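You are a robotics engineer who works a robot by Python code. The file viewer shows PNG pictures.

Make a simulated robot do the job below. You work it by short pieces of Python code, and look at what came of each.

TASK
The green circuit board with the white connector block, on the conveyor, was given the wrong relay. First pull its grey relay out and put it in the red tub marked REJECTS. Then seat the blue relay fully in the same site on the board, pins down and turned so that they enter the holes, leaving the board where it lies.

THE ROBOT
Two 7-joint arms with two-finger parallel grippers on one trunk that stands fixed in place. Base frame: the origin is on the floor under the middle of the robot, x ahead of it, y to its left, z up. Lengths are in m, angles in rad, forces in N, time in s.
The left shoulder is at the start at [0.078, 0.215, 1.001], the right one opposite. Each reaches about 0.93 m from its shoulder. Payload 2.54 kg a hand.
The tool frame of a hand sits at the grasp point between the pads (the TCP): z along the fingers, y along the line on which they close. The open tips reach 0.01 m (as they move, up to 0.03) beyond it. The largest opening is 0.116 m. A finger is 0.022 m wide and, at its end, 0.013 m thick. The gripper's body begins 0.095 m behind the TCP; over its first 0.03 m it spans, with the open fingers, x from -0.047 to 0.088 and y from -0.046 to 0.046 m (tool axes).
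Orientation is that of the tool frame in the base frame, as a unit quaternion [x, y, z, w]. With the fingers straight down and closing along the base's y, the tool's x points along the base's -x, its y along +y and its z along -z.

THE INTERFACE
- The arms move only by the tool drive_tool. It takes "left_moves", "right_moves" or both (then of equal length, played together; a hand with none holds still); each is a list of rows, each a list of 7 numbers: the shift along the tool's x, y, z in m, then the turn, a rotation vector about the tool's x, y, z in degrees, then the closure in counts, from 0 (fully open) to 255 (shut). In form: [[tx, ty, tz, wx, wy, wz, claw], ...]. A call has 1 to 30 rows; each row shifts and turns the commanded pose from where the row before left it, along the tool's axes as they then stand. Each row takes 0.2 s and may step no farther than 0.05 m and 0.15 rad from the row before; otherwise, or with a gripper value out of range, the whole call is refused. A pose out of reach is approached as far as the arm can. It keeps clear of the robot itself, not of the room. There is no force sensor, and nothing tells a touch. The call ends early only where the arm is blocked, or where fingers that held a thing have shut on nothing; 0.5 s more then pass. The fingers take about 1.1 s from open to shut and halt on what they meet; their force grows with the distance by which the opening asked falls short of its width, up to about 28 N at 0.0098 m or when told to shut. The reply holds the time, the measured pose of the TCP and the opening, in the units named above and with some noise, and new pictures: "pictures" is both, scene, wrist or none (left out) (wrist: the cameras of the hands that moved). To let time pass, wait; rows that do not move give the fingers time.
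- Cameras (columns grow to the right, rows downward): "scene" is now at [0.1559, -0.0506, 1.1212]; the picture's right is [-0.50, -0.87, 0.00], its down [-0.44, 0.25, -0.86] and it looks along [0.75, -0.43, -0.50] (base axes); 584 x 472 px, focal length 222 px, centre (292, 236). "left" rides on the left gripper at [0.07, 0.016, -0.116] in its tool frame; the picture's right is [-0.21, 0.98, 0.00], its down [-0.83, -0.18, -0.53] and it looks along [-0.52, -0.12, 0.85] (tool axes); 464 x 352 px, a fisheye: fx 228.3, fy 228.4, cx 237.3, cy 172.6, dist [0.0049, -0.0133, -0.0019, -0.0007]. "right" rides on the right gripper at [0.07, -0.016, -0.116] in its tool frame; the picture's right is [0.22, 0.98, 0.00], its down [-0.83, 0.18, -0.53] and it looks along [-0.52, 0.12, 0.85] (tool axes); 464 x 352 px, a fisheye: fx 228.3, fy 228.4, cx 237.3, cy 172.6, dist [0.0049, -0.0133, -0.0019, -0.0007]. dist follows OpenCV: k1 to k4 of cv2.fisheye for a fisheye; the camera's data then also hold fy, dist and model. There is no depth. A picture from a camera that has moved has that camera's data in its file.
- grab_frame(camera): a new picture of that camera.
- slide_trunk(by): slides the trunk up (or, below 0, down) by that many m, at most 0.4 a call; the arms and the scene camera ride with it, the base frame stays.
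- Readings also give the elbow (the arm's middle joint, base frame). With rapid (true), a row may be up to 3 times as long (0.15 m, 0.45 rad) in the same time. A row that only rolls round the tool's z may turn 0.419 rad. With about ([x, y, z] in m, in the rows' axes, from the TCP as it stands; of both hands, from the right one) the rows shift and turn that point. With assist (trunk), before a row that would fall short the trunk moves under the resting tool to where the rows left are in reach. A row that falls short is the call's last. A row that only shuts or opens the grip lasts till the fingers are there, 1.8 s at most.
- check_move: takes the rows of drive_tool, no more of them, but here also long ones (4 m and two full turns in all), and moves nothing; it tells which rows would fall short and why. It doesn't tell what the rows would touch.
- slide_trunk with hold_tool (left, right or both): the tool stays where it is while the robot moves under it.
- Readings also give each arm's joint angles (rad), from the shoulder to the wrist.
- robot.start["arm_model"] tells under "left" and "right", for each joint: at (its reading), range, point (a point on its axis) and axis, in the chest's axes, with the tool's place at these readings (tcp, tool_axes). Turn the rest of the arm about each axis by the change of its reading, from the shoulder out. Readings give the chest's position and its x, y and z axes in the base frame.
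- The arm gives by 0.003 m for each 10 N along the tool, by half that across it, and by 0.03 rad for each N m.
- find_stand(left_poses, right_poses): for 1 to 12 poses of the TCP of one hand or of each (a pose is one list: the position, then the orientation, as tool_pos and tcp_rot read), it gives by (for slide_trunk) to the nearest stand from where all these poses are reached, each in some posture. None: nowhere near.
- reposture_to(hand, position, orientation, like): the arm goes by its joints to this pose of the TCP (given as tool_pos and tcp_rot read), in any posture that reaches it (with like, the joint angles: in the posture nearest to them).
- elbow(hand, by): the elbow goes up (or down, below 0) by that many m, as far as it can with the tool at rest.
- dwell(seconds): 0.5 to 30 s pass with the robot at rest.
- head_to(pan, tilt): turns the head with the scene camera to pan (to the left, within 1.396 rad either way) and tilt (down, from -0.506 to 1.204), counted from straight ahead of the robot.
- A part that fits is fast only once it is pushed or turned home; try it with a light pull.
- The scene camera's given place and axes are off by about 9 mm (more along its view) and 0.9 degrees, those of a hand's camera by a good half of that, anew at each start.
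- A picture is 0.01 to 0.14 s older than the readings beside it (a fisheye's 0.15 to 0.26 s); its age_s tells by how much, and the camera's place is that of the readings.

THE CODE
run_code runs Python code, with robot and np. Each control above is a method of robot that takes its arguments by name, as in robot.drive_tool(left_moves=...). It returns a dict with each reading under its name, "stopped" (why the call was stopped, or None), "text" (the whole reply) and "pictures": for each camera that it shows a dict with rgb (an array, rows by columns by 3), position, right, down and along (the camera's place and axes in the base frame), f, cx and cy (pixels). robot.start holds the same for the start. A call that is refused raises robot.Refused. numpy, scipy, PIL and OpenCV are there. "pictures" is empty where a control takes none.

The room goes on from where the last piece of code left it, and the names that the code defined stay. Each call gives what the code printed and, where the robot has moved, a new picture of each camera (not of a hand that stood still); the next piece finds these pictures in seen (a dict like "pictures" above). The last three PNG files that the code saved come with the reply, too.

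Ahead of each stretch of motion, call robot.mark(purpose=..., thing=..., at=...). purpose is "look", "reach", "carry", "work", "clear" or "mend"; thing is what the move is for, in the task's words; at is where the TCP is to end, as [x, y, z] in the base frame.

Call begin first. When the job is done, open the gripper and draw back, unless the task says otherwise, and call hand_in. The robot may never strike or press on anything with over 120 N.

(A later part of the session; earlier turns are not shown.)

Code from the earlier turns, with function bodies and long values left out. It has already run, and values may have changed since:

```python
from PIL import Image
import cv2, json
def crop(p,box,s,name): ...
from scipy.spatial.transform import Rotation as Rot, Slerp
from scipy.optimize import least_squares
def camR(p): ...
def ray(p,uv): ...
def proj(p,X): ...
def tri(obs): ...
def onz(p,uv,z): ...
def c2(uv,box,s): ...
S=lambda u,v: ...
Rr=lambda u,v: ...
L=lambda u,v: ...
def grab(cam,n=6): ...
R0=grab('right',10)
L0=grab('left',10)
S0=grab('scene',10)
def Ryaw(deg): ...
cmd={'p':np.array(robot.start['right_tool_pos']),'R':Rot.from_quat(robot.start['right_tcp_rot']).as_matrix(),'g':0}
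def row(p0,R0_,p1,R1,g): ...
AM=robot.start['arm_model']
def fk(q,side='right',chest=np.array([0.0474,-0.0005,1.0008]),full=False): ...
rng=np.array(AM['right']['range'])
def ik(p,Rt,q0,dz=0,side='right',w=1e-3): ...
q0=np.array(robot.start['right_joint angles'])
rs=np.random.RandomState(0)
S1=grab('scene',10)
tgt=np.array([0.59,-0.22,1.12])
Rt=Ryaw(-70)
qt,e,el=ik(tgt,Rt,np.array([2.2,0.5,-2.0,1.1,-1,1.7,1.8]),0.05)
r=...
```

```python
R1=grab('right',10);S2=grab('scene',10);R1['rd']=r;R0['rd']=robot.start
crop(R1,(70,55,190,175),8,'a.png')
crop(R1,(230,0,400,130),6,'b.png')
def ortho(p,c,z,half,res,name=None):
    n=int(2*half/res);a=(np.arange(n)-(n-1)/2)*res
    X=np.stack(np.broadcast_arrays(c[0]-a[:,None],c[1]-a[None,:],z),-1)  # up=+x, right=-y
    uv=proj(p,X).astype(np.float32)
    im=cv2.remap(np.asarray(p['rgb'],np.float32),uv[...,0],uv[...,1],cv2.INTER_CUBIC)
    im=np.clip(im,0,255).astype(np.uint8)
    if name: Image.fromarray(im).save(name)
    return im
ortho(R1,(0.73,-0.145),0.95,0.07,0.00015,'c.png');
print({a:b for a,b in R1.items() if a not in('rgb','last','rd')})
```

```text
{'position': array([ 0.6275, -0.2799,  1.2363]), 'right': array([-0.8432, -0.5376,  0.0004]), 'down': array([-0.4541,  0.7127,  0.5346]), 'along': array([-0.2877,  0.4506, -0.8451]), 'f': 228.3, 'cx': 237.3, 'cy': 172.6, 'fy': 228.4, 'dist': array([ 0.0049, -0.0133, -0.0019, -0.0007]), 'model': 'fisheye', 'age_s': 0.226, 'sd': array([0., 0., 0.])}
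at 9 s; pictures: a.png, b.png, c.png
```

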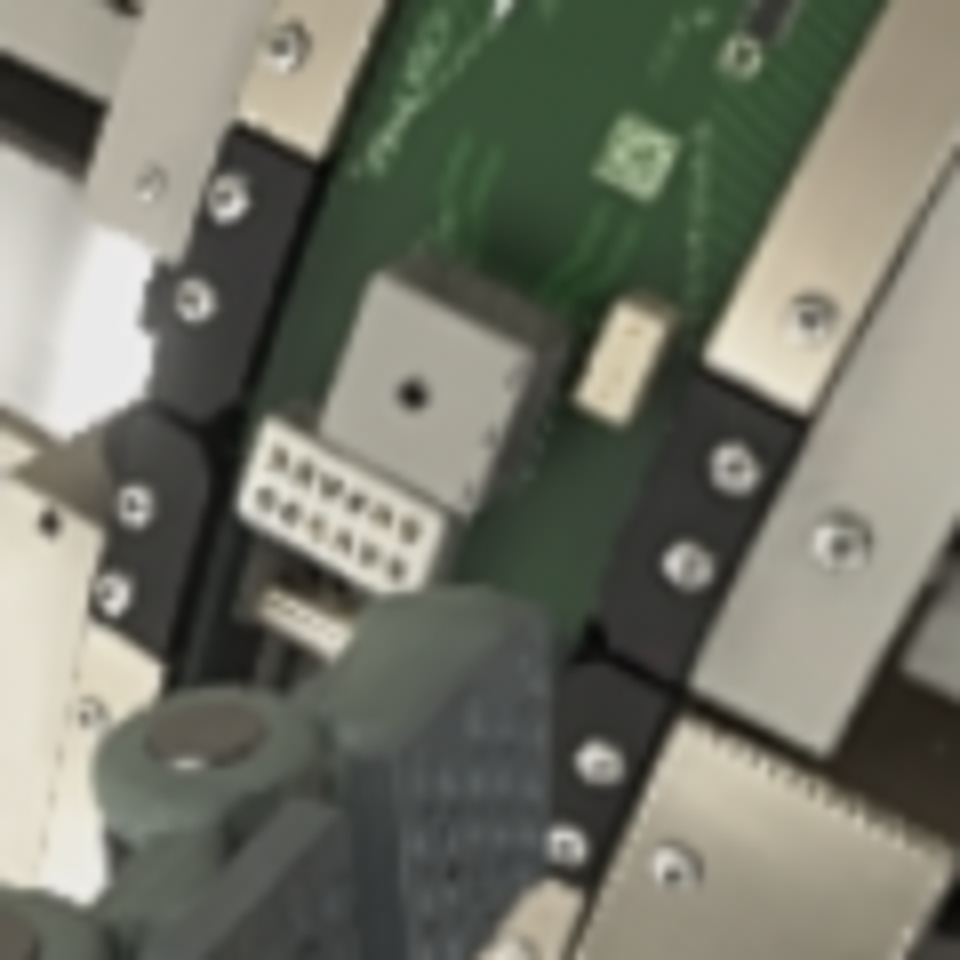

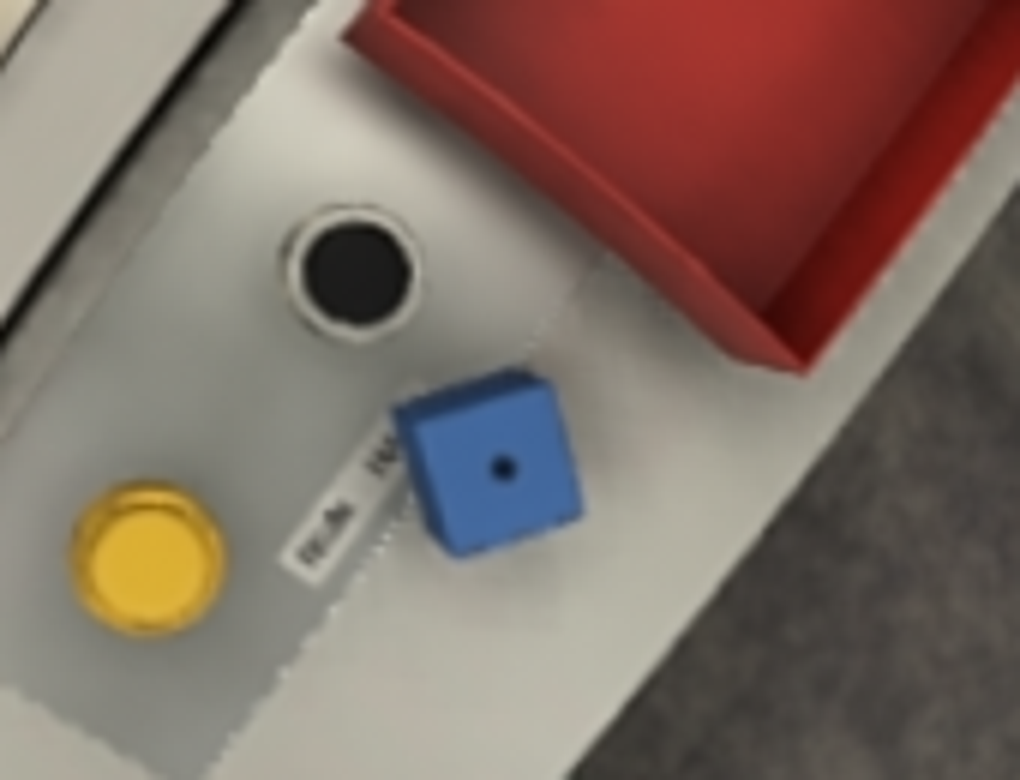

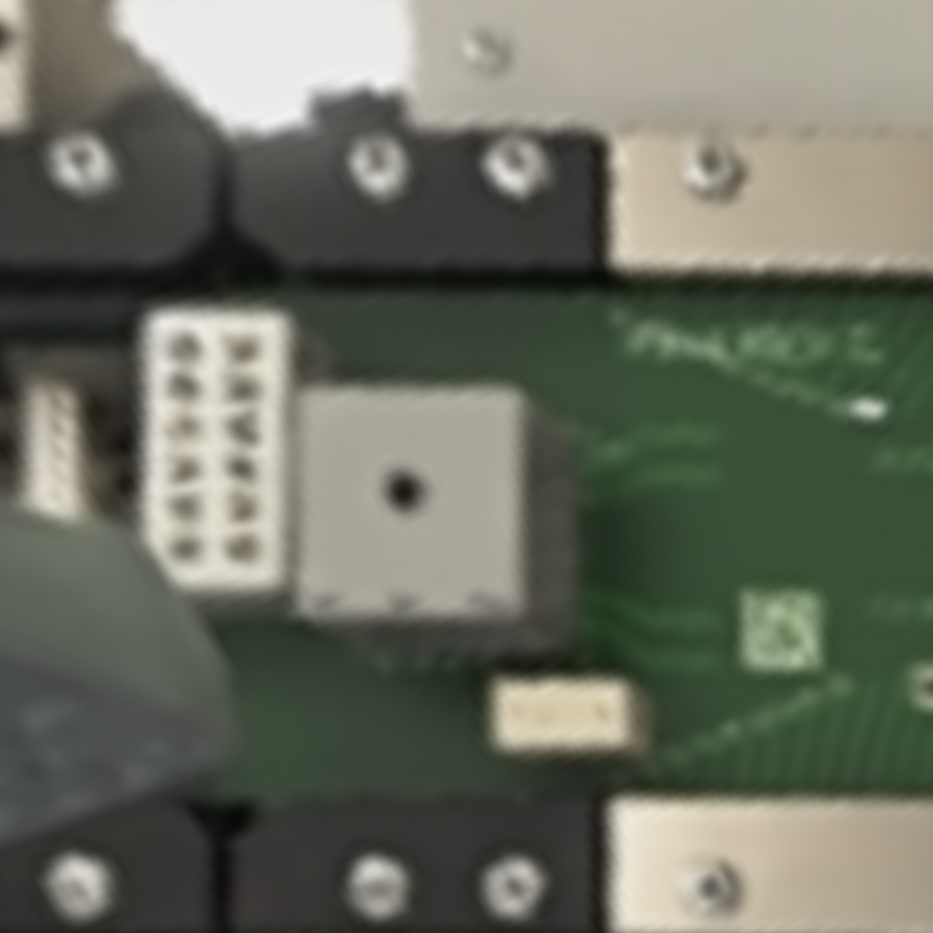

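```python
views={'R0':R0,'R1':R1,'S0':S0,'S1':S1,'S2':S2,'L0':L0}
def blob(p,uv,sign=-1,rad=3,ch=None):
    g=np.asarray(p['rgb'],float);g=g.mean(2) if ch is None else g@np.array(ch)
    uv=np.array(uv,float)
    for it in range(2):
        u0,v0=np.round(uv).astype(int);yy,xx=np.mgrid[v0-rad:v0+rad+1,u0-rad:u0+rad+1];m=(xx-uv[0])**2+(yy-uv[1])**2<=(rad+.5)**2
        x,y,z=xx[m],yy[m],g[yy[m],xx[m]]
        f=lambda a:a[2]+a[3]*np.exp(-((x-a[0])**2+(y-a[1])**2)/(2*a[4]**2))-z
        s=least_squares(f,[uv[0],uv[1],np.median(z),sign*50,rad/2.5]);uv=s.x[:2]
    return uv
obs={}
def add(n,v,uv): obs.setdefault(n,{})[v]=np.array(uv,float)
add('gdot','R0',blob(R0,c2((342,452),(225,228),16),rad=2));add('gdot','R1',blob(R1,c2((413,393),(70,55),8),rad=4))
add('gdot','S0',c2((446,233),(175,165),12));add('gdot','L0',blob(L0,c2((810,472),(50,160),5),rad=2))
add('bdot','R0',blob(R0,c2((396,400),(175,165),18)));add('bdot','R1',blob(R1,c2((503,468),(230,0),6),rad=4));add('bdot','S0',c2((374,311),(275,180),14))
add('yel','R0',c2((665,372),(90,130),5));add('yel','R1',c2((149,563),(230,0),6));add('yel','S0',c2((394,423),(170,100),4))
add('blk','R0',c2((250,588),(175,165),18));add('blk','R1',c2((357,272),(230,0),6))
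for n,a,b in [('s1',(365,184),(735,467)),('s2',(487,198),(688,565)),('s3',(740,231),(598,762)),('s4',(180,158),(813,318)),('s5',(412,76),(840,545))]:
    add(n,'R0',c2(a,(225,228),16));add(n,'R1',c2(b,(70,55),8))
for n,a in [('s1',(566,358)),('s2',(462,378)),('s3',(240,417))]: add(n,'S0',c2(a,(175,165),12))
add('tub1','R1',c2((806,376),(230,0),6));add('tub1','S0',c2((645,391),(170,100),4));add('tub1','R0',c2((402,203),(90,130),5))
add('shc','R1',(277.5,188.5));add('shc','R0',c2((972,187),(90,130),5));add('shc','S0',c2((275,597),(170,100),4));add('shc','L0',c2((692,8),(50,160),5))
cal={k:np.zeros(6) for k in 'RSL'}
def corr(p,c):
    q=dict(p);Rm=camR(p);q['position']=p['position']+Rm@c[:3];Rm=Rm@Rot.from_rotvec(c[3:]).as_matrix();q['right'],q['down'],q['along']=Rm.T;return q
def V(n): return corr(views[n],cal[n[0]])
PT={}
def ba(show=True):
    names=[n for n in obs if len(obs[n])>1]
    x0=np.r_[cal['R'],cal['S'],cal['L'],np.concatenate([tri([(V(v),uv) for v,uv in obs[n].items()])[0] for n in names])]
    def f(x):
        c={'R':x[:6],'S':x[6:12],'L':x[12:18]};vv={v:corr(views[v],c[v[0]]) for v in views};res=[]
        for i,n in enumerate(names):
            for v,uv in obs[n].items(): res.append((proj(vv[v],x[18+3*i:21+3*i])-uv)/(0.8 if n in('tub1','shc','yel') else 0.3))
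        sg=np.r_[[0.003]*3,[0.006]*3]
        return np.r_[np.concatenate(res),x[:6]/sg,x[6:12]/sg/1.8,x[12:18]/sg]
    s=least_squares(f,x0,x_scale=0.01);x=s.x;sd=np.sqrt(np.diag(np.linalg.inv(s.jac.T@s.jac)))
    cal.update(R=x[:6],S=x[6:12],L=x[12:18])
    for i,n in enumerate(names):
        PT[n]=x[18+3*i:21+3*i]
        if show: print(n,PT[n],sd[18+3*i:21+3*i],{v:np.round(proj(V(v),PT[n])-uv,1).tolist() for v,uv in obs[n].items()})
    print(cal,sd[:6])
ba()
```

```text
gdot [ 0.7129 -0.1482  0.9715] [0.0023 0.0013 0.0034] {'R0': [-0.1, -0.1], 'R1': [-0.0, 0.1], 'S0': [0.1, 0.1], 'L0': [0.0, 0.2]}
bdot [ 0.5288 -0.295   0.9591] [0.0011 0.0013 0.0034] {'R0': [0.1, -0.0], 'R1': [-0.0, -0.0], 'S0': [0.1, -0.0]}
yel [ 0.5735 -0.2355  0.9464] [0.0014 0.0013 0.0037] {'R0': [-0.6, 0.2], 'R1': [-0.0, 0.3], 'S0': [-0.1, 0.3]}
blk [ 0.5729 -0.3109  0.9436] [0.0013 0.0015 0.0036] {'R0': [0.1, 0.0], 'R1': [0.0, -0.0]}
s1 [ 0.6617 -0.1573  0.9589] [0.0018 0.0011 0.0034] {'R0': [-0.3, -0.0], 'R1': [-0.0, 0.1], 'S0': [-0.0, 0.1]}
s2 [ 0.662  -0.1376  0.9582] [0.0018 0.0011 0.0034] {'R0': [-0.2, -0.0], 'R1': [-0.1, 0.1], 'S0': [0.1, 0.1]}
s3 [ 0.6623 -0.0961  0.9585] [0.0018 0.0012 0.0034] {'R0': [-0.2, -0.0], 'R1': [0.2, -0.1], 'S0': [-0.4, -0.1]}
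s4 [ 0.6611 -0.1856  0.9593] [0.0018 0.0012 0.0036] {'R0': [0.1, 0.0], 'R1': [0.0, -0.0]}
s5 [ 0.641  -0.1529  0.9552] [0.0017 0.0011 0.0035] {'R0': [0.6, 0.3], 'R1': [0.2, -0.3]}
tub1 [ 0.494  -0.3506  0.9702] [0.0015 0.0019 0.0035] {'R1': [-0.7, 0.4], 'S0': [1.4, -0.0], 'R0': [-0.2, 0.5]}
shc [ 0.4566 -0.1281  0.9347] [0.0011 0.001  0.0034] {'R1': [-1.5, 0.0], 'R0': [0.3, -1.2], 'S0': [0.2, -1.0], 'L0': [-0.8, -0.6]}
{'R': array([ 0.0008, -0.0021,  0.01  , -0.0029, -0.0014,  0.0023]), 'S': array([ 0.006 , -0.0082, -0.0153,  0.0013, -0.0001, -0.0009]), 'L': array([-0.0043,  0.0028, -0.0042, -0.0102, -0.0084, -0.0018])} [0.0018 0.0023 0.0024 0.0028 0.0042 0.0049]
at 9 s; pictures: none, as the robot has not moved
```

```python
cmd={'p':tgt.copy(),'R':Rt.copy(),'g':0}
from scipy.interpolate import PchipInterpolator
def plan(wps,R1_=None,g=None,step=0.03,n=None,gspan=(0,1),rspan=(0,1),ease=True):
    pts=np.array([cmd['p']]+[np.array(w,float) for w in wps]);R1_=cmd['R'] if R1_ is None else R1_;g=cmd['g'] if g is None else g
    d=np.r_[0,np.cumsum(np.linalg.norm(np.diff(pts,axis=0),axis=1)+1e-9)];f=PchipInterpolator(d/d[-1],pts)
    rv=Rot.from_matrix(cmd['R'].T@R1_).as_rotvec()
    if n is None: n=int(max(1,np.ceil(1.3*d[-1]/step),np.ceil(1.3*np.linalg.norm(rv)/0.14/(rspan[1]-rspan[0]))))
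    rows=[];p0,Rp=cmd['p'],cmd['R']
    for i in range(1,n+1):
        t=i/n;s=0.5*t+0.5*(3*t*t-2*t**3) if ease else t
        p=f(s);Rn=cmd['R']@Rot.from_rotvec(rv*np.clip((s-rspan[0])/(rspan[1]-rspan[0]),0,1)).as_matrix()
        gg=cmd['g']+(g-cmd['g'])*np.clip((s-gspan[0])/(gspan[1]-gspan[0]),0,1)
        rows.append([float(v) for v in row(p0,Rp,p,Rn,round(gg))]);p0,Rp=p,Rn
    return rows,{'p':pts[-1],'R':R1_,'g':g}
def show(r):
    Rm=Rot.from_quat(r['right_tcp_rot']).as_matrix()
    print('t',r['time'],'stopped',r['stopped'],'pos',r['right_tool_pos'],'cmd',cmd['p'],'roterr deg',np.degrees(Rot.from_matrix(Rm@cmd['R'].T).as_rotvec()),'w',r['right_grip_width'],'q',r['right_joint angles'],'chest',r['chest position'])
def go(*a,check=True,**k):
    global last
    rows,new=plan(*a,**k)
    if check:
        t=robot.check_move(right_moves=rows)['text']
        if 'would fall short' in t: print(t);raise Exception('short')
    last=robot.drive_tool(right_moves=rows);cmd.update(new);show(last);return last
def snap(n,k=8):
    views[n]=grab({'R':'right','S':'scene','L':'left'}[n[0]],k);views[n]['rd']=last;return V(n)
robot.mark(purpose='reach',thing='grey relay',at=[0.712,-0.148,0.985])
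go([[0.708,-0.149,1.04]],Ryaw(-90),130)
snap('R2');snap('S3')
crop(views['R2'],(0,0,464,352),2.5,'a.png');crop(views['R2'],(170,80,320,220),7,'b.png');crop(views['S3'],(260,250,360,340),10,'c.png')
```

```text
t 10.9 stopped None pos [0.7064, -0.149, 1.0413] cmd [ 0.708 -0.149  1.04 ] roterr deg [-0.162 -0.     0.081] w 0.0564 q [2.049, 0.162, -2.051, 0.597, -0.99, 1.756, 1.943] chest [0.048, -0.0002, 1.0506]
at 11 s; pictures: scene, right, a.png, b.png, c.png
```

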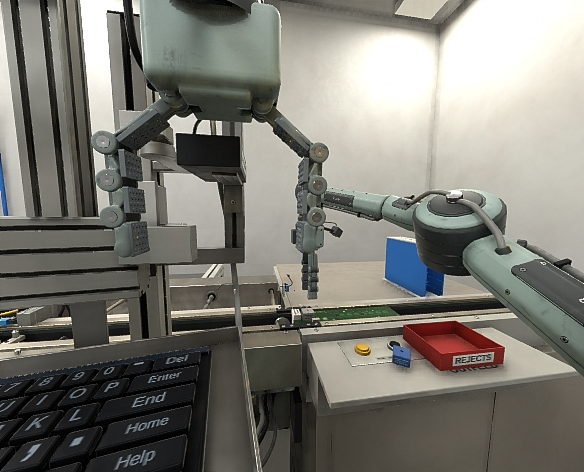

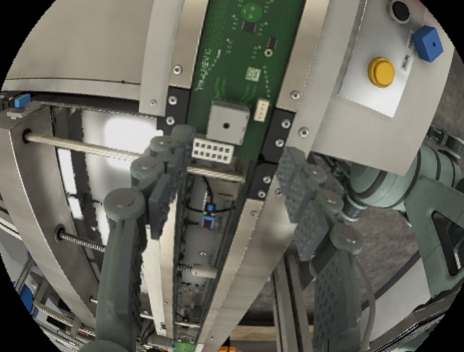

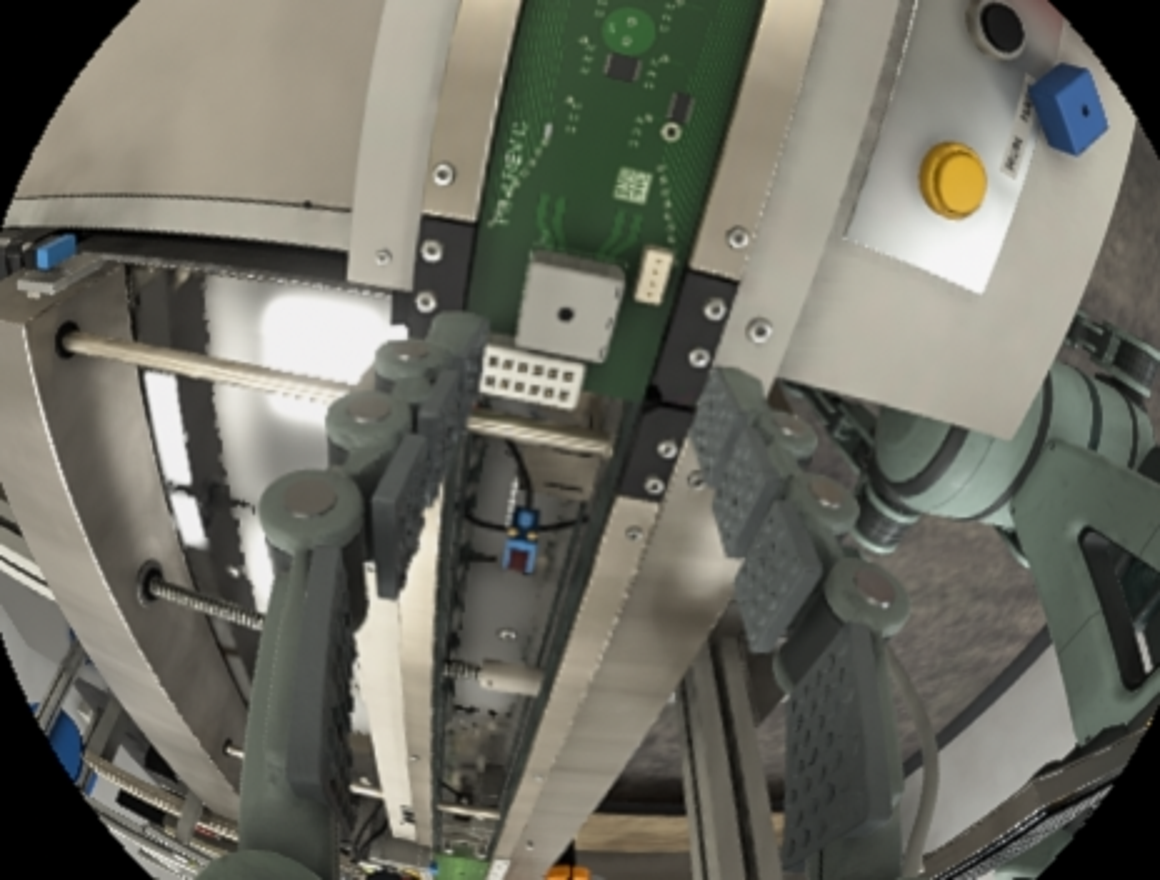

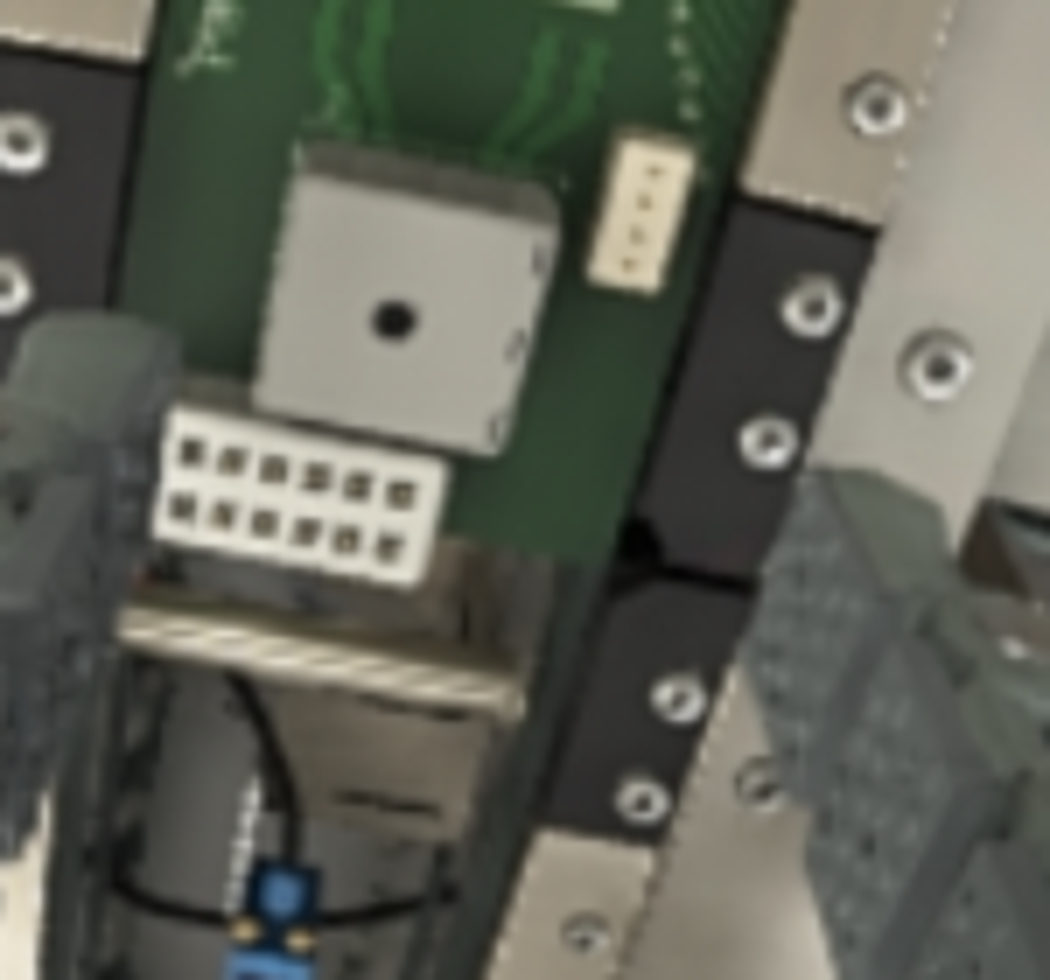

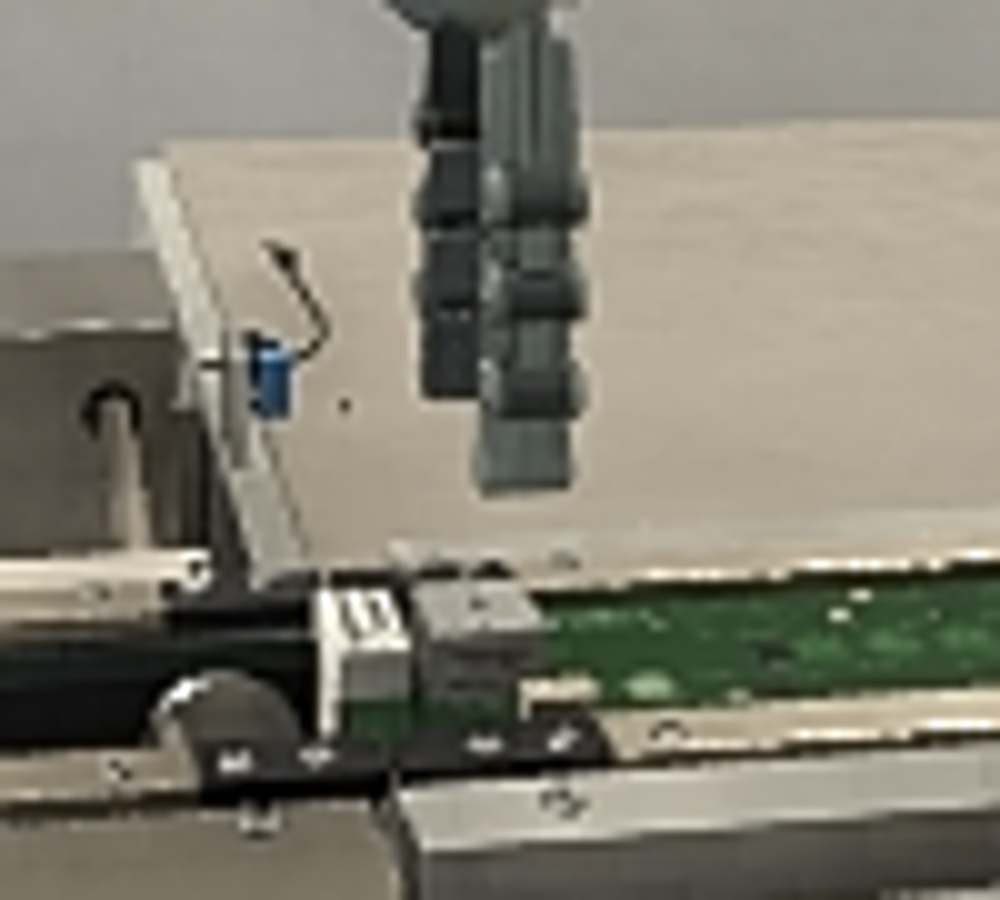

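```python
R2=views['R2']
B2=lambda u,v:c2((u,v),(170,80),7); A2=lambda u,v:c2((u,v),(0,0),2.5); A1=lambda u,v:c2((u,v),(70,55),8)
add('gdot','R2',blob(R2,B2(394,320),rad=5));add('bdot','R2',blob(R2,A2(1085,110),rad=4));add('gdot','S3',c2((478,602),(260,250),10))
for n,a in [('s1',(812,306)),('s2',(768,440)),('s3',(679,698)),('s4',(876,105)),('s5',(938,367))]: add(n,'R2',B2(*a))
add('blk','R2',A2(1001,27));add('yel','R2',A2(961,181));add('shc','R2',A2(1008,438))
for n,a,b in [('f1',(287,47),(443,174)),('f2',(228,199),(431,251)),('f3',(194,300),(425,301)),('qr',(638,158),(632,185)),('ring',(742,55),(671,131)),('f4',(150,184),(383,257))]:
    add(n,'R1',A1(*a));add(n,'R2',A2(*b))
for n,a,b in [('gA',(376,270),(297,170)),('gB',(535,352),(559,222)),('gC',(470,520),(501,459)),('gD',(317,436),(251,405)),('cr',(621,364),(641,217)),('wA',(270,418),(171,405)),('wB',(447,516),(449,460))]:
    add(n,'R1',A1(*a));add(n,'R2',B2(*b))
ba()
def toolpose(v):
    rd=views[v]['rd'];return np.array(rd['right_tool_pos']),Rot.from_quat(rd['right_tcp_rot']).as_matrix()
for v in ('R0','R1','R2'):
    p,Rm=toolpose(v);print(Rm.T@(views[v]['position']-p),(Rm.T@camR(views[v])).T.ravel())
crop(R2,(150,110,340,230),6,'a.png')
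crop(R1,(80,110,400,260),4,'b.png')
ortho(V('R2'),PT['gdot'],PT['gdot'][2],0.05,0.0001,'c.png');
```

```text
gdot [ 0.716  -0.1504  0.9667] [0.0005 0.0006 0.0025] {'R0': [-0.0, -0.1], 'R1': [-0.1, 0.0], 'S0': [0.1, 0.4], 'L0': [-0.1, 0.2], 'R2': [0.0, 0.1], 'S3': [0.1, -0.2]}
bdot [ 0.527  -0.2971  0.9562] [0.0004 0.0004 0.0025] {'R0': [-0.1, 0.1], 'R1': [-0.1, 0.5], 'S0': [0.1, 0.0], 'R2': [0.0, -0.3]}
yel [ 0.5734 -0.238   0.9423] [0.0008 0.0007 0.0027] {'R0': [-0.8, 0.2], 'R1': [-0.3, 0.0], 'S0': [0.0, 0.5], 'R2': [0.2, 0.3]}
blk [ 0.5715 -0.3138  0.9396] [0.0004 0.0004 0.0025] {'R0': [-0.1, -0.1], 'R1': [-0.2, 0.4], 'R2': [0.1, -0.3]}
s1 [ 0.6633 -0.1596  0.9549] [0.0005 0.0006 0.0025] {'R0': [-0.3, 0.1], 'R1': [0.1, 0.1], 'S0': [0.1, 0.1], 'R2': [-0.1, 0.1]}
s2 [ 0.6636 -0.1396  0.9544] [0.0005 0.0006 0.0025] {'R0': [-0.2, 0.0], 'R1': [0.1, 0.3], 'S0': [0.2, -0.0], 'R2': [-0.2, -0.1]}
s3 [ 0.6644 -0.0973  0.9547] [0.0005 0.0006 0.0025] {'R0': [0.0, 0.0], 'R1': [0.2, 0.2], 'S0': [-0.6, -0.3], 'R2': [-0.0, -0.4]}
s4 [ 0.6627 -0.1876  0.9544] [0.0004 0.0005 0.0025] {'R0': [0.2, -0.1], 'R1': [-0.1, 0.1], 'R2': [0.1, -0.1]}
s5 [ 0.6424 -0.1544  0.9511] [0.0005 0.0006 0.0025] {'R0': [0.7, 0.4], 'R1': [0.1, -0.0], 'R2': [0.0, -0.3]}
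tub1 [ 0.4915 -0.353   0.9677] [0.0009 0.0009 0.0028] {'R1': [-1.0, 0.7], 'S0': [1.6, 0.0], 'R0': [-0.6, 0.7]}
shc [ 0.4579 -0.1274  0.9286] [0.0009 0.0008 0.0026] {'R1': [-2.8, -1.1], 'R0': [-0.0, -1.2], 'S0': [-0.8, -0.4], 'L0': [-0.1, -0.8], 'R2': [2.5, -0.1]}
f1 [ 0.7668 -0.1888  0.9521] [0.0007 0.0007 0.003 ] {'R1': [-0.1, -0.4], 'R2': [0.1, 0.2]}
f2 [ 0.7678 -0.1603  0.9522] [0.0008 0.001  0.0032] {'R1': [-0.0, -0.3], 'R2': [0.1, 0.2]}
f3 [ 0.7683 -0.1407  0.952 ] [0.0009 0.0012 0.0034] {'R1': [0.0, -0.4], 'R2': [0.1, 0.2]}
qr [ 0.702  -0.1955  0.9454] [0.0004 0.0006 0.0028] {'R1': [-0.0, -0.2], 'R2': [0.0, 0.2]}
ring [ 0.6934 -0.2177  0.9461] [0.0004 0.0005 0.0027] {'R1': [0.0, 0.0], 'R2': [-0.0, -0.0]}
f4 [ 0.7879 -0.1537  0.9463] [0.0011 0.0011 0.0035] {'R1': [-0.0, -0.3], 'R2': [0.1, 0.2]}
gA [ 0.7307 -0.1661  0.9643] [0.0005 0.0008 0.0029] {'R1': [0.0, -0.3], 'R2': [0.0, 0.2]}
gB [ 0.6992 -0.1664  0.966 ] [0.0005 0.0007 0.0027] {'R1': [0.0, -0.1], 'R2': [0.0, 0.1]}
gC [ 0.6993 -0.1344  0.9654] [0.0005 0.0009 0.0028] {'R1': [-0.0, 0.1], 'R2': [-0.0, -0.1]}
gD [ 0.7317 -0.134   0.9625] [0.0006 0.0011 0.003 ] {'R1': [0.0, -0.2], 'R2': [0.0, 0.2]}
cr [ 0.688  -0.1662  0.9545] [0.0005 0.0007 0.0027] {'R1': [-0.0, 0.0], 'R2': [-0.0, -0.0]}
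wA [ 0.7422 -0.1314  0.9606] [0.0007 0.0011 0.0031] {'R1': [-0.0, 0.1], 'R2': [-0.0, -0.0]}
wB [ 0.7053 -0.1299  0.9593] [0.0005 0.001  0.0029] {'R1': [0.0, -0.0], 'R2': [0.0, 0.0]}
{'R': array([ 0.0024, -0.0038,  0.0086, -0.0004, -0.0061,  0.0126]), 'S': array([ 0.0049, -0.0032, -0.0174,  0.0051,  0.0073, -0.0021]), 'L': array([-0.0036,  0.0019, -0.0036, -0.0093, -0.0088,  0.0027])} [0.0007 0.0015 0.0021 0.0018 0.0015 0.0017]
[ 0.0708 -0.0152 -0.1168] [ 0.2145  0.9767 -0.0036 -0.8264  0.1795 -0.5338 -0.5207  0.1175  0.8456]
[ 0.0692 -0.0152 -0.1173] [ 0.2149  0.9766  0.0004 -0.8263  0.182  -0.5331 -0.5207  0.1143  0.8461]
[ 0.0711 -0.0166 -0.1166] [ 0.2153  0.9765  0.0014 -0.8238  0.1824 -0.5367 -0.5244  0.1144  0.8437]
at 11 s; pictures: a.png, b.png, c.png
```

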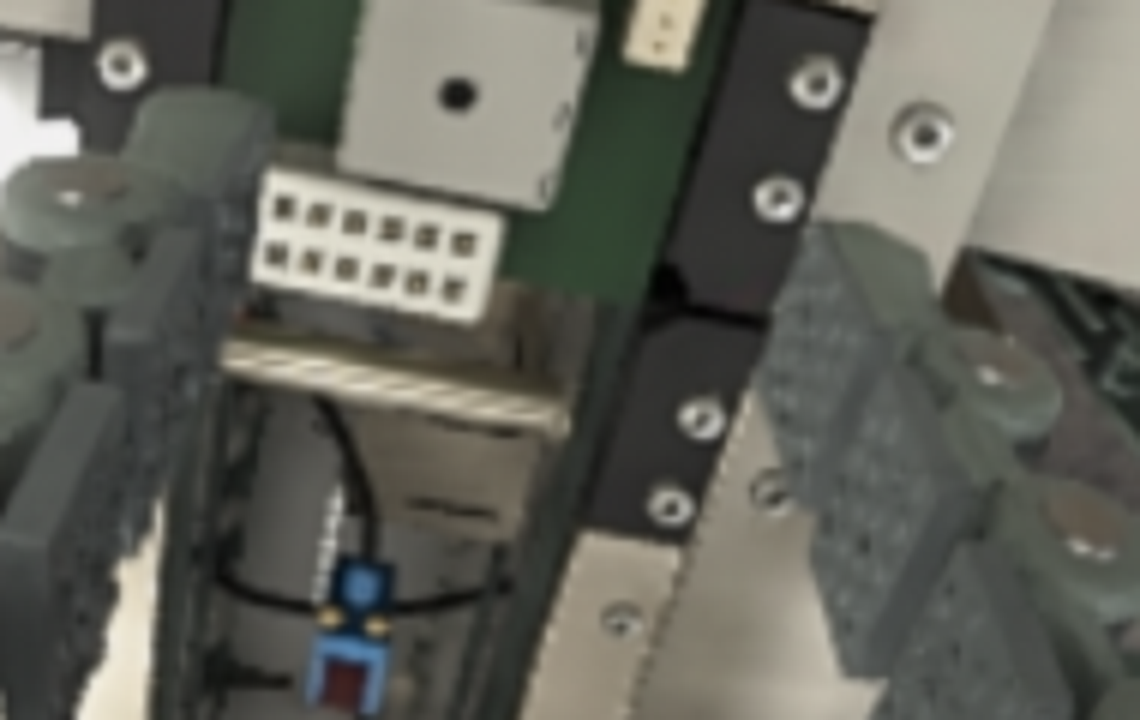

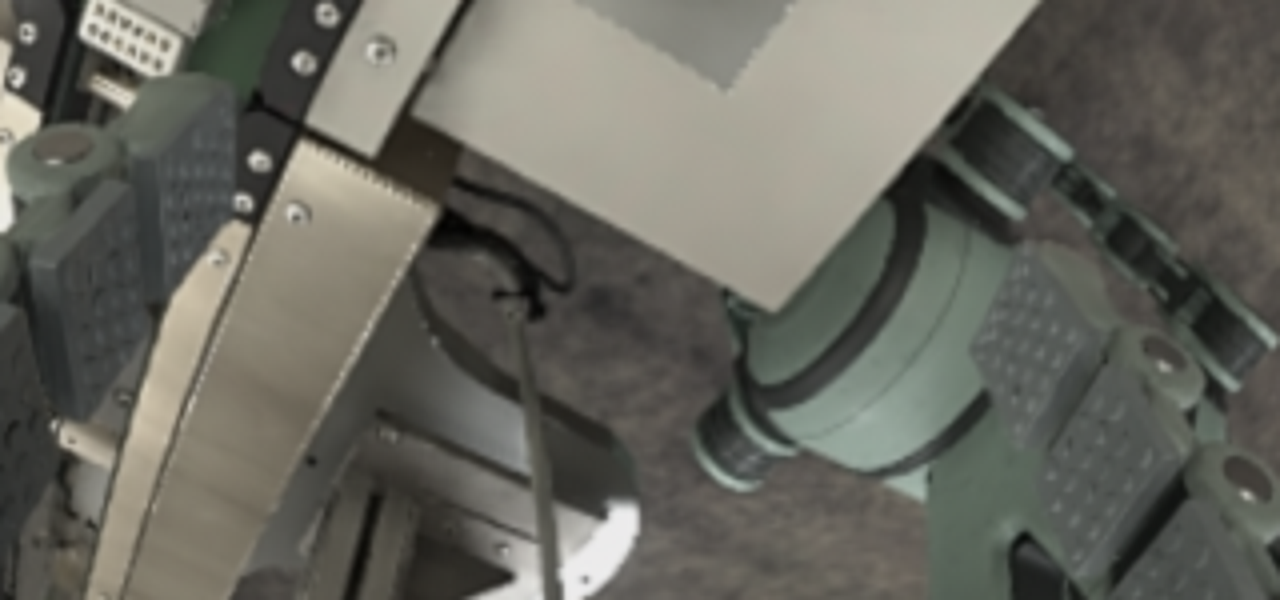

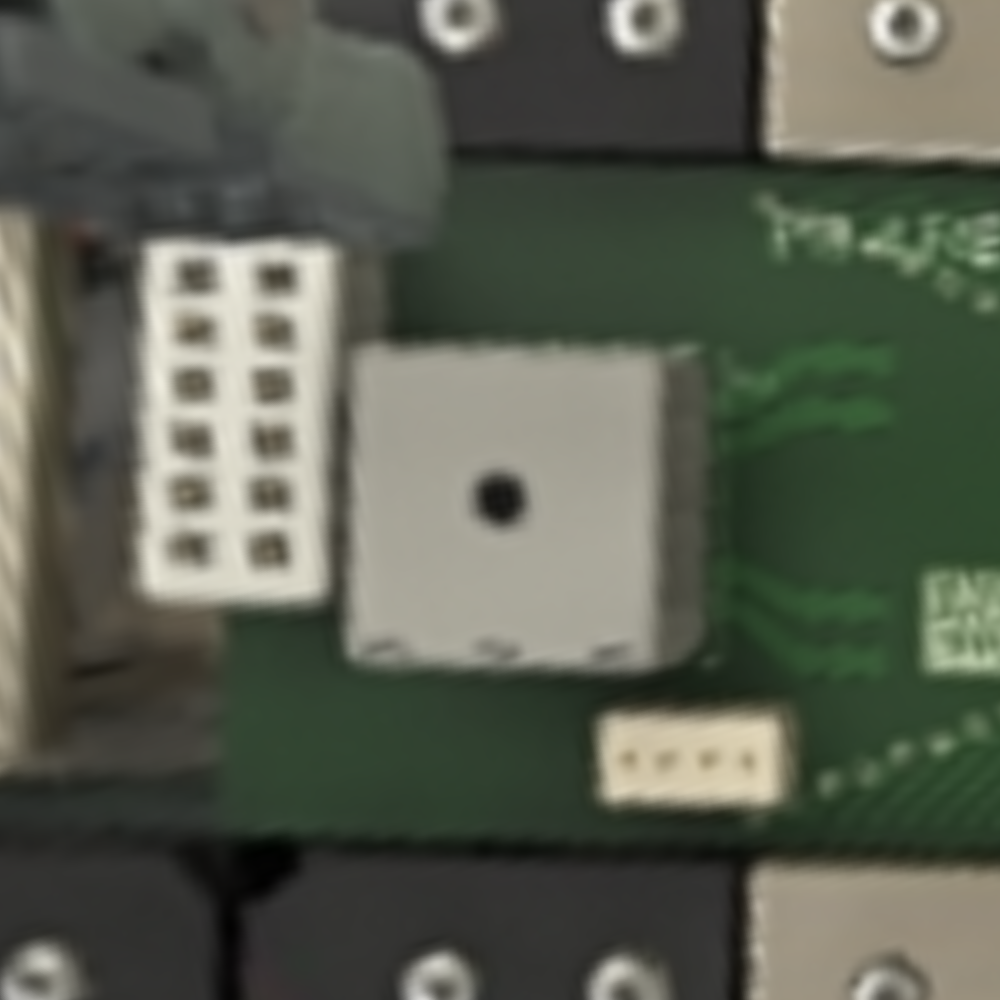

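```python
def tiles(items,half=10,s=14,name='a.png',cols=4):
    from PIL import ImageDraw
    W=(2*half+1)*s;rows_=(len(items)+cols-1)//cols;im=Image.new('RGB',(W*cols,W*rows_))
    for i,(p,uv) in enumerate(items):
        u0,v0=np.round(uv).astype(int)
        t=Image.fromarray(np.clip(p['rgb'],0,255).astype(np.uint8)).crop((u0-half,v0-half,u0+half+1,v0+half+1)).resize((W,W),Image.BICUBIC)
        d=ImageDraw.Draw(t);x,y=(uv[0]-u0+half+.5)*s,(uv[1]-v0+half+.5)*s
        d.line((x-8,y,x+8,y),fill='red');d.line((x,y-8,x,y+8),fill='red');d.text((2,2),str(i),fill='yellow')
        im.paste(t,((i%cols)*W,(i//cols)*W))
    im.save(name)
hubs=[(R1,c2((62,148),(80,110),4)),(R1,c2((1163,355),(80,110),4)),(R1,(67,174)),(R1,c2((1247,478),(80,110),4)),(R1,(33,212)),(R1,(413,270)),
(R2,c2((78,192),(150,110),6)),(R2,c2((998,372),(150,110),6)),(R2,A2(371,406)),(R2,A2(828,493)),(R2,A2(311,497)),(R2,A2(871,584))]
tiles(hubs,15,9)
CM=Rot.from_matrix([toolpose(v)[1].T@camR(views[v]) for v in ('R0','R1','R2')]).mean().as_matrix()
for v in ('R0','R1','R2'):
    rd=views[v]['rd'];a,b=fk(np.array(rd['right_joint angles']),'right',np.array(rd['chest position']));p,Rm=toolpose(v)
    Rc=camR(views[v])@CM.T
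    print(v,'fk',a,'read',p,'cam',views[v]['position']-Rm@[0.07,-0.016,-0.116],Rot.from_matrix(b@Rm.T).as_rotvec(),Rot.from_matrix(Rc@Rm.T).as_rotvec())
```

```text
R0 fk [ 0.3143 -0.2588  1.2229] read [ 0.3147 -0.2587  1.223 ] cam [ 0.3139 -0.2579  1.2238] [ 0.0014  0.0021 -0.0012] [ 0.0027  0.0015 -0.0004]
R1 fk [ 0.5903 -0.2206  1.1194] read [ 0.5892 -0.22    1.1191] cam [ 0.5882 -0.2195  1.1204] [-0.001  -0.0015 -0.0014] [-0.0009 -0.0018 -0.    ]
R2 fk [ 0.7065 -0.1489  1.0404] read [ 0.7064 -0.149   1.0413] cam [ 0.707  -0.1501  1.0419] [ 0.0015  0.0019 -0.0004] [ 0.003  -0.0014  0.0004]
at 11 s; pictures: a.png
```

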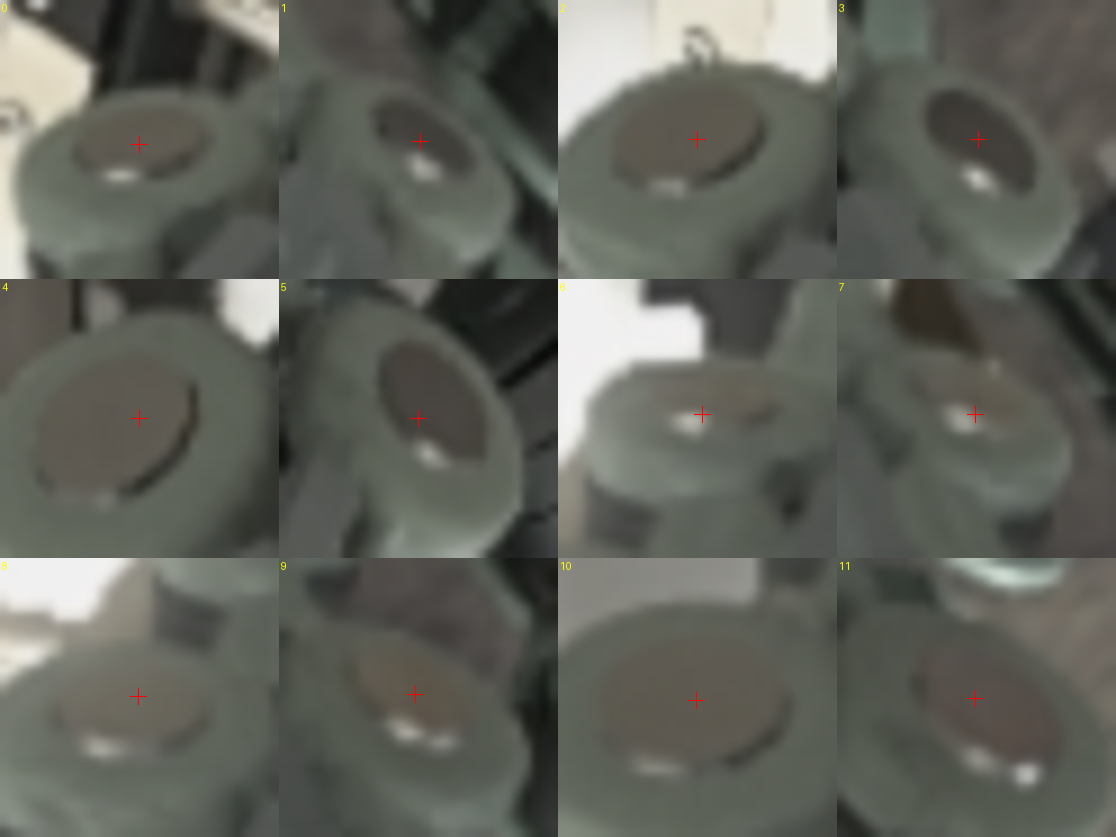

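```python
off=np.array([(3,-1),(4,-4),(-9,-3),(2,2),(-25,10),(15,-15),(10,-7),(-7,-16),(-7,3),(-2,-3),(0,0),(13,3)])/9
HUB=np.array([h[1] for h in hubs])+off
CP=np.array([0.07,-0.016,-0.116])
INTR={k:R2[k] for k in('f','fy','cx','cy','dist','model')}
def fused(v):
    rd=views[v]['rd'];a,b=fk(np.array(rd['right_joint angles']),'right',np.array([0.0477,-0.0002,rd['chest position'][2]]));p,Rm=toolpose(v)
    Rf=Rot.from_matrix([b,Rm,camR(views[v])@CM.T]).mean().as_matrix()
    return (a+p+views[v]['position']-Rf@CP)/3,Rf
dpose={};FS=0.0
def handcam(p,Rm,c=None,fs=None):
    c=cal['R'] if c is None else c;fs=FS if fs is None else fs
    q=dict(INTR);q['f']*=1+fs;q['fy']*=1+fs;q['position']=p+Rm@CP;q['right'],q['down'],q['along']=(Rm@CM).T
    return corr(q,c)
FU={}
def tp(v,d=None):
    if v not in FU: FU[v]=fused(v)
    d=dpose.get(v,np.zeros(6)) if d is None else d;p,Rm=FU[v];return p+d[:3],Rot.from_rotvec(d[3:]).as_matrix()@Rm
def V(n):
    if n[0]!='R': return corr(views[n],cal[n[0]])
    q=handcam(*tp(n));q['rgb']=views[n]['rgb'];return q
def TV(n):
    q=handcam(np.zeros(3),np.eye(3));q['rgb']=views[n]['rgb'];return q
obs['shc']['R1']=c2((775,314),(80,110),4)
SIG={'tub1':1.0,'shc':0.8,'yel':0.6}
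LEVEL=[['s1','s2','f2','f3'],['s4','f1'],['gA','gB','gC','gD'],['qr','ring']]
def ba(show=True):
    global FS,HP
    names=[n for n in obs if len(obs[n])>1];rv=[v for v in views if v[0]=='R' and any(v in obs[n] for n in names)]
    k=29+6*len(rv)
    x0=np.r_[cal['R'],cal['S'],cal['L'],FS,0.014,0.01,0.01,0.01,-0.02,-0.04,-0.06,0,-0.02,-0.04,np.zeros(6*len(rv)),np.concatenate([PT[n] if n in PT else tri([(V(v),uv) for v,uv in obs[n].items()])[0] for n in names])]
    byv={v:[(i,obs[n][v],SIG.get(n,0.25)*(1.6 if v[0]=='S' else 1)) for i,n in enumerate(names) if v in obs[n]] for v in views}
    byv={v:(np.array([a[0] for a in l]),np.array([a[1] for a in l]),np.array([a[2] for a in l])[:,None]) for v,l in byv.items() if l}
    def f(x):
        c={'R':x[:6],'S':x[6:12],'L':x[12:18]};X=x[k:].reshape(-1,3);res=[]
        for v,(ii,uv,sg) in byv.items():
            cam=handcam(*tp(v,x[29+6*rv.index(v):35+6*rv.index(v)]),c['R'],x[18]) if v[0]=='R' else corr(views[v],c[v[0]])
            res.append(((proj(cam,X[ii])-uv)/sg).ravel())
        H=np.array([[x[19],s*(w/2+x[20+j]),x[23+3*i+j]] for i,w in enumerate((0.1161,0.0564)) for j in range(3) for s in(-1,1)])
        res.append(((proj(handcam(np.zeros(3),np.eye(3),c['R'],x[18]),H)-HUB)/0.6).ravel())
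        for g in LEVEL:
            z=X[[names.index(n) for n in g if n in names],2];res.append((z-z.mean())/0.0002)
        sg=np.r_[0.003,0.003,0.005,[0.006]*3]
        return np.r_[np.concatenate(res),x[:6]/sg,x[6:12]/sg/1.8,x[12:18]/sg,x[18]/0.005,x[29:k]/np.tile([0.0005]*3+[0.0015]*3,len(rv))]
    s=least_squares(f,x0,x_scale=0.01);x=s.x;sd=np.sqrt(np.diag(np.linalg.inv(s.jac.T@s.jac)))
    cal.update(R=x[:6],S=x[6:12],L=x[12:18]);FS=x[18];HP=x[19:29]
    for i,v in enumerate(rv): dpose[v]=x[29+6*i:35+6*i]
    for i,n in enumerate(names):
        PT[n]=x[k+3*i:k+3+3*i]
        if show is True or (show and n in show): print(n,PT[n],sd[k+3*i:k+3+3*i],{v:np.round(proj(V(v),PT[n])-uv,1).tolist() for v,uv in obs[n].items() if np.abs(proj(V(v),PT[n])-uv).max()>0.35})
    print('cost',s.cost,len(s.fun)-len(x),'R',cal['R'],sd[:6],'S',cal['S'],'fs',FS,sd[18],'hub',HP);print(dpose)
ba()
def onplane(p,uv,ax,val):
    o,d=ray(p,uv);return o+d*(val-o[ax])/d[ax]
print('tip R2',[onplane(TV('R2'),c2(a,(150,110),6),1,0.0282) for a in[(820,222),(755,385)]])
print('tip R1',[onplane(TV('R1'),c2(a,(80,110),4),1,0.058) for a in[(1025,245),(968,350)]],onplane(TV('R1'),c2((232,85),(80,110),4),1,-0.058))
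print('scene tip',onplane(V('S3'),c2((526,494),(260,250),10),0,0.7066-0.034),tp('R2'))
```

```text
gdot [ 0.7157 -0.1477  0.9661] [0.0006 0.0009 0.0032] {}
bdot [ 0.5296 -0.2963  0.9552] [0.0005 0.0008 0.0031] {}
yel [ 0.5749 -0.2366  0.9407] [0.0007 0.0009 0.0033] {'R0': [-0.7, -0.0], 'S0': [0.2, 0.6], 'R2': [0.1, 0.4]}
blk [ 0.5742 -0.3124  0.9389] [0.0005 0.0009 0.0031] {}
s1 [ 0.6636 -0.1572  0.9536] [0.0005 0.0008 0.0031] {}
s2 [ 0.6636 -0.1376  0.9535] [0.0005 0.0008 0.0031] {}
s3 [ 0.6639 -0.0955  0.9537] [0.0005 0.0008 0.0032] {'S0': [-0.4, -0.3]}
s4 [ 0.6633 -0.1851  0.9531] [0.0005 0.0008 0.0032] {}
s5 [ 0.6427 -0.1525  0.9498] [0.0005 0.0008 0.0032] {'R0': [0.7, 0.3]}
tub1 [ 0.4944 -0.3528  0.9664] [0.0013 0.0015 0.0036] {'R1': [-0.6, 0.4], 'S0': [1.7, -0.2], 'R0': [-0.5, 0.2]}
shc [ 0.4609 -0.1266  0.9262] [0.0011 0.001  0.0033] {'R1': [-0.2, -1.0], 'S0': [-0.7, -0.3], 'R2': [0.5, 0.5]}
f1 [ 0.7663 -0.1852  0.953 ] [0.0007 0.0009 0.0032] {}
f2 [ 0.7667 -0.1574  0.9536] [0.0007 0.0009 0.0032] {}
f3 [ 0.7669 -0.1382  0.9536] [0.0007 0.0009 0.0032] {}
qr [ 0.7026 -0.1924  0.9446] [0.0005 0.0009 0.0032] {}
ring [ 0.6943 -0.2146  0.9446] [0.0005 0.0009 0.0032] {}
f4 [ 0.7861 -0.1509  0.9485] [0.0011 0.0011 0.0037] {}
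gA [ 0.7305 -0.1631  0.9642] [0.0006 0.0009 0.0032] {}
gB [ 0.6993 -0.1633  0.9643] [0.0005 0.0009 0.0032] {}
gC [ 0.699  -0.1318  0.9642] [0.0005 0.0009 0.0032] {}
gD [ 0.7308 -0.1322  0.9642] [0.0006 0.0009 0.0032] {}
cr [ 0.6882 -0.1635  0.9534] [0.0005 0.0009 0.0033] {}
wA [ 0.7412 -0.1291  0.9614] [0.0007 0.0011 0.0034] {}
wB [ 0.7048 -0.1276  0.9589] [0.0006 0.001  0.0033] {}
cost 32.3348208414949 92 R [ 0.0006 -0.0019  0.0132  0.0031 -0.0006 -0.0004] [0.0005 0.0018 0.0027 0.0022 0.002  0.0012] S [ 0.0042 -0.0035 -0.0164  0.003   0.0044 -0.0036] fs -0.0066952572457491455 0.002529814317308429 hub [ 0.0132  0.0128  0.0135  0.0139 -0.0201 -0.044  -0.0682 -0.002  -0.0251 -0.0493]
{'R0': array([ 0.0001,  0.0001,  0.0001,  0.0005, -0.0005, -0.0002]), 'R1': array([ 0.0002, -0.0002, -0.0002, -0.0004, -0.0006, -0.0014]), 'R2': array([-0.0002,  0.0002, -0.    , -0.    ,  0.0001,  0.0014])}
tip R2 [array([0.0131, 0.0282, 0.0216]), array([-0.0088,  0.0282,  0.0239])]
tip R1 [array([0.0121, 0.058 , 0.0049]), array([-0.0091,  0.058 ,  0.0061])] [ 0.0133 -0.058   0.0038]
scene tip [ 0.6726 -0.1498  1.0124] (array([ 0.7063, -0.149 ,  1.0412]), array([[ 0.0028, -1.    , -0.0002],
       [-1.    , -0.0028, -0.0013],
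       [ 0.0013,  0.0002, -1.    ]]))
at 11 s; pictures: none, as the robot has not moved
```

```python
print([onz(V('R2'),B2(*a),0.9534) for a in[(620,138),(697,152),(659,297),(585,283)]])
def goto(v,target,**k):
    p,_=tp(v);return go([cmd['p']+np.array(target)-p],**k)
d=cmd['p']-tp('R2')[0]
go([d+[0.7142,-0.1472,1.012],d+[0.7149,-0.147,0.985]],g=157,step=0.015)
snap('R3');snap('S4')
crop(views['R3'],(150,70,340,230),6,'a.png');crop(views['S4'],(270,280,340,340),14,'b.png')
NM=['gdot','s1','s2','s4','s5','f1','f2','f3','f4','qr','ring','gA','gB','gC','gD','cr']
tiles([(views['R3'],proj(V('R3'),PT[n])) for n in NM],12,11,'c.png')
```

```text
[array([ 0.6933, -0.1727,  0.9534]), array([ 0.6836, -0.1733,  0.9534]), array([ 0.6832, -0.1536,  0.9534]), array([ 0.6928, -0.1533,  0.9534])]
t 12.2 stopped None pos [0.7186, -0.148, 0.9838] cmd [ 0.7166 -0.147   0.9838] roterr deg [-0.162 -0.     0.081] w 0.0459 q [1.981, 0.19, -2.058, 0.67, -1.014, 1.655, 1.97] chest [0.0481, -0.0002, 1.0506]
at 12 s; pictures: scene, right, a.png, b.png, c.png
```

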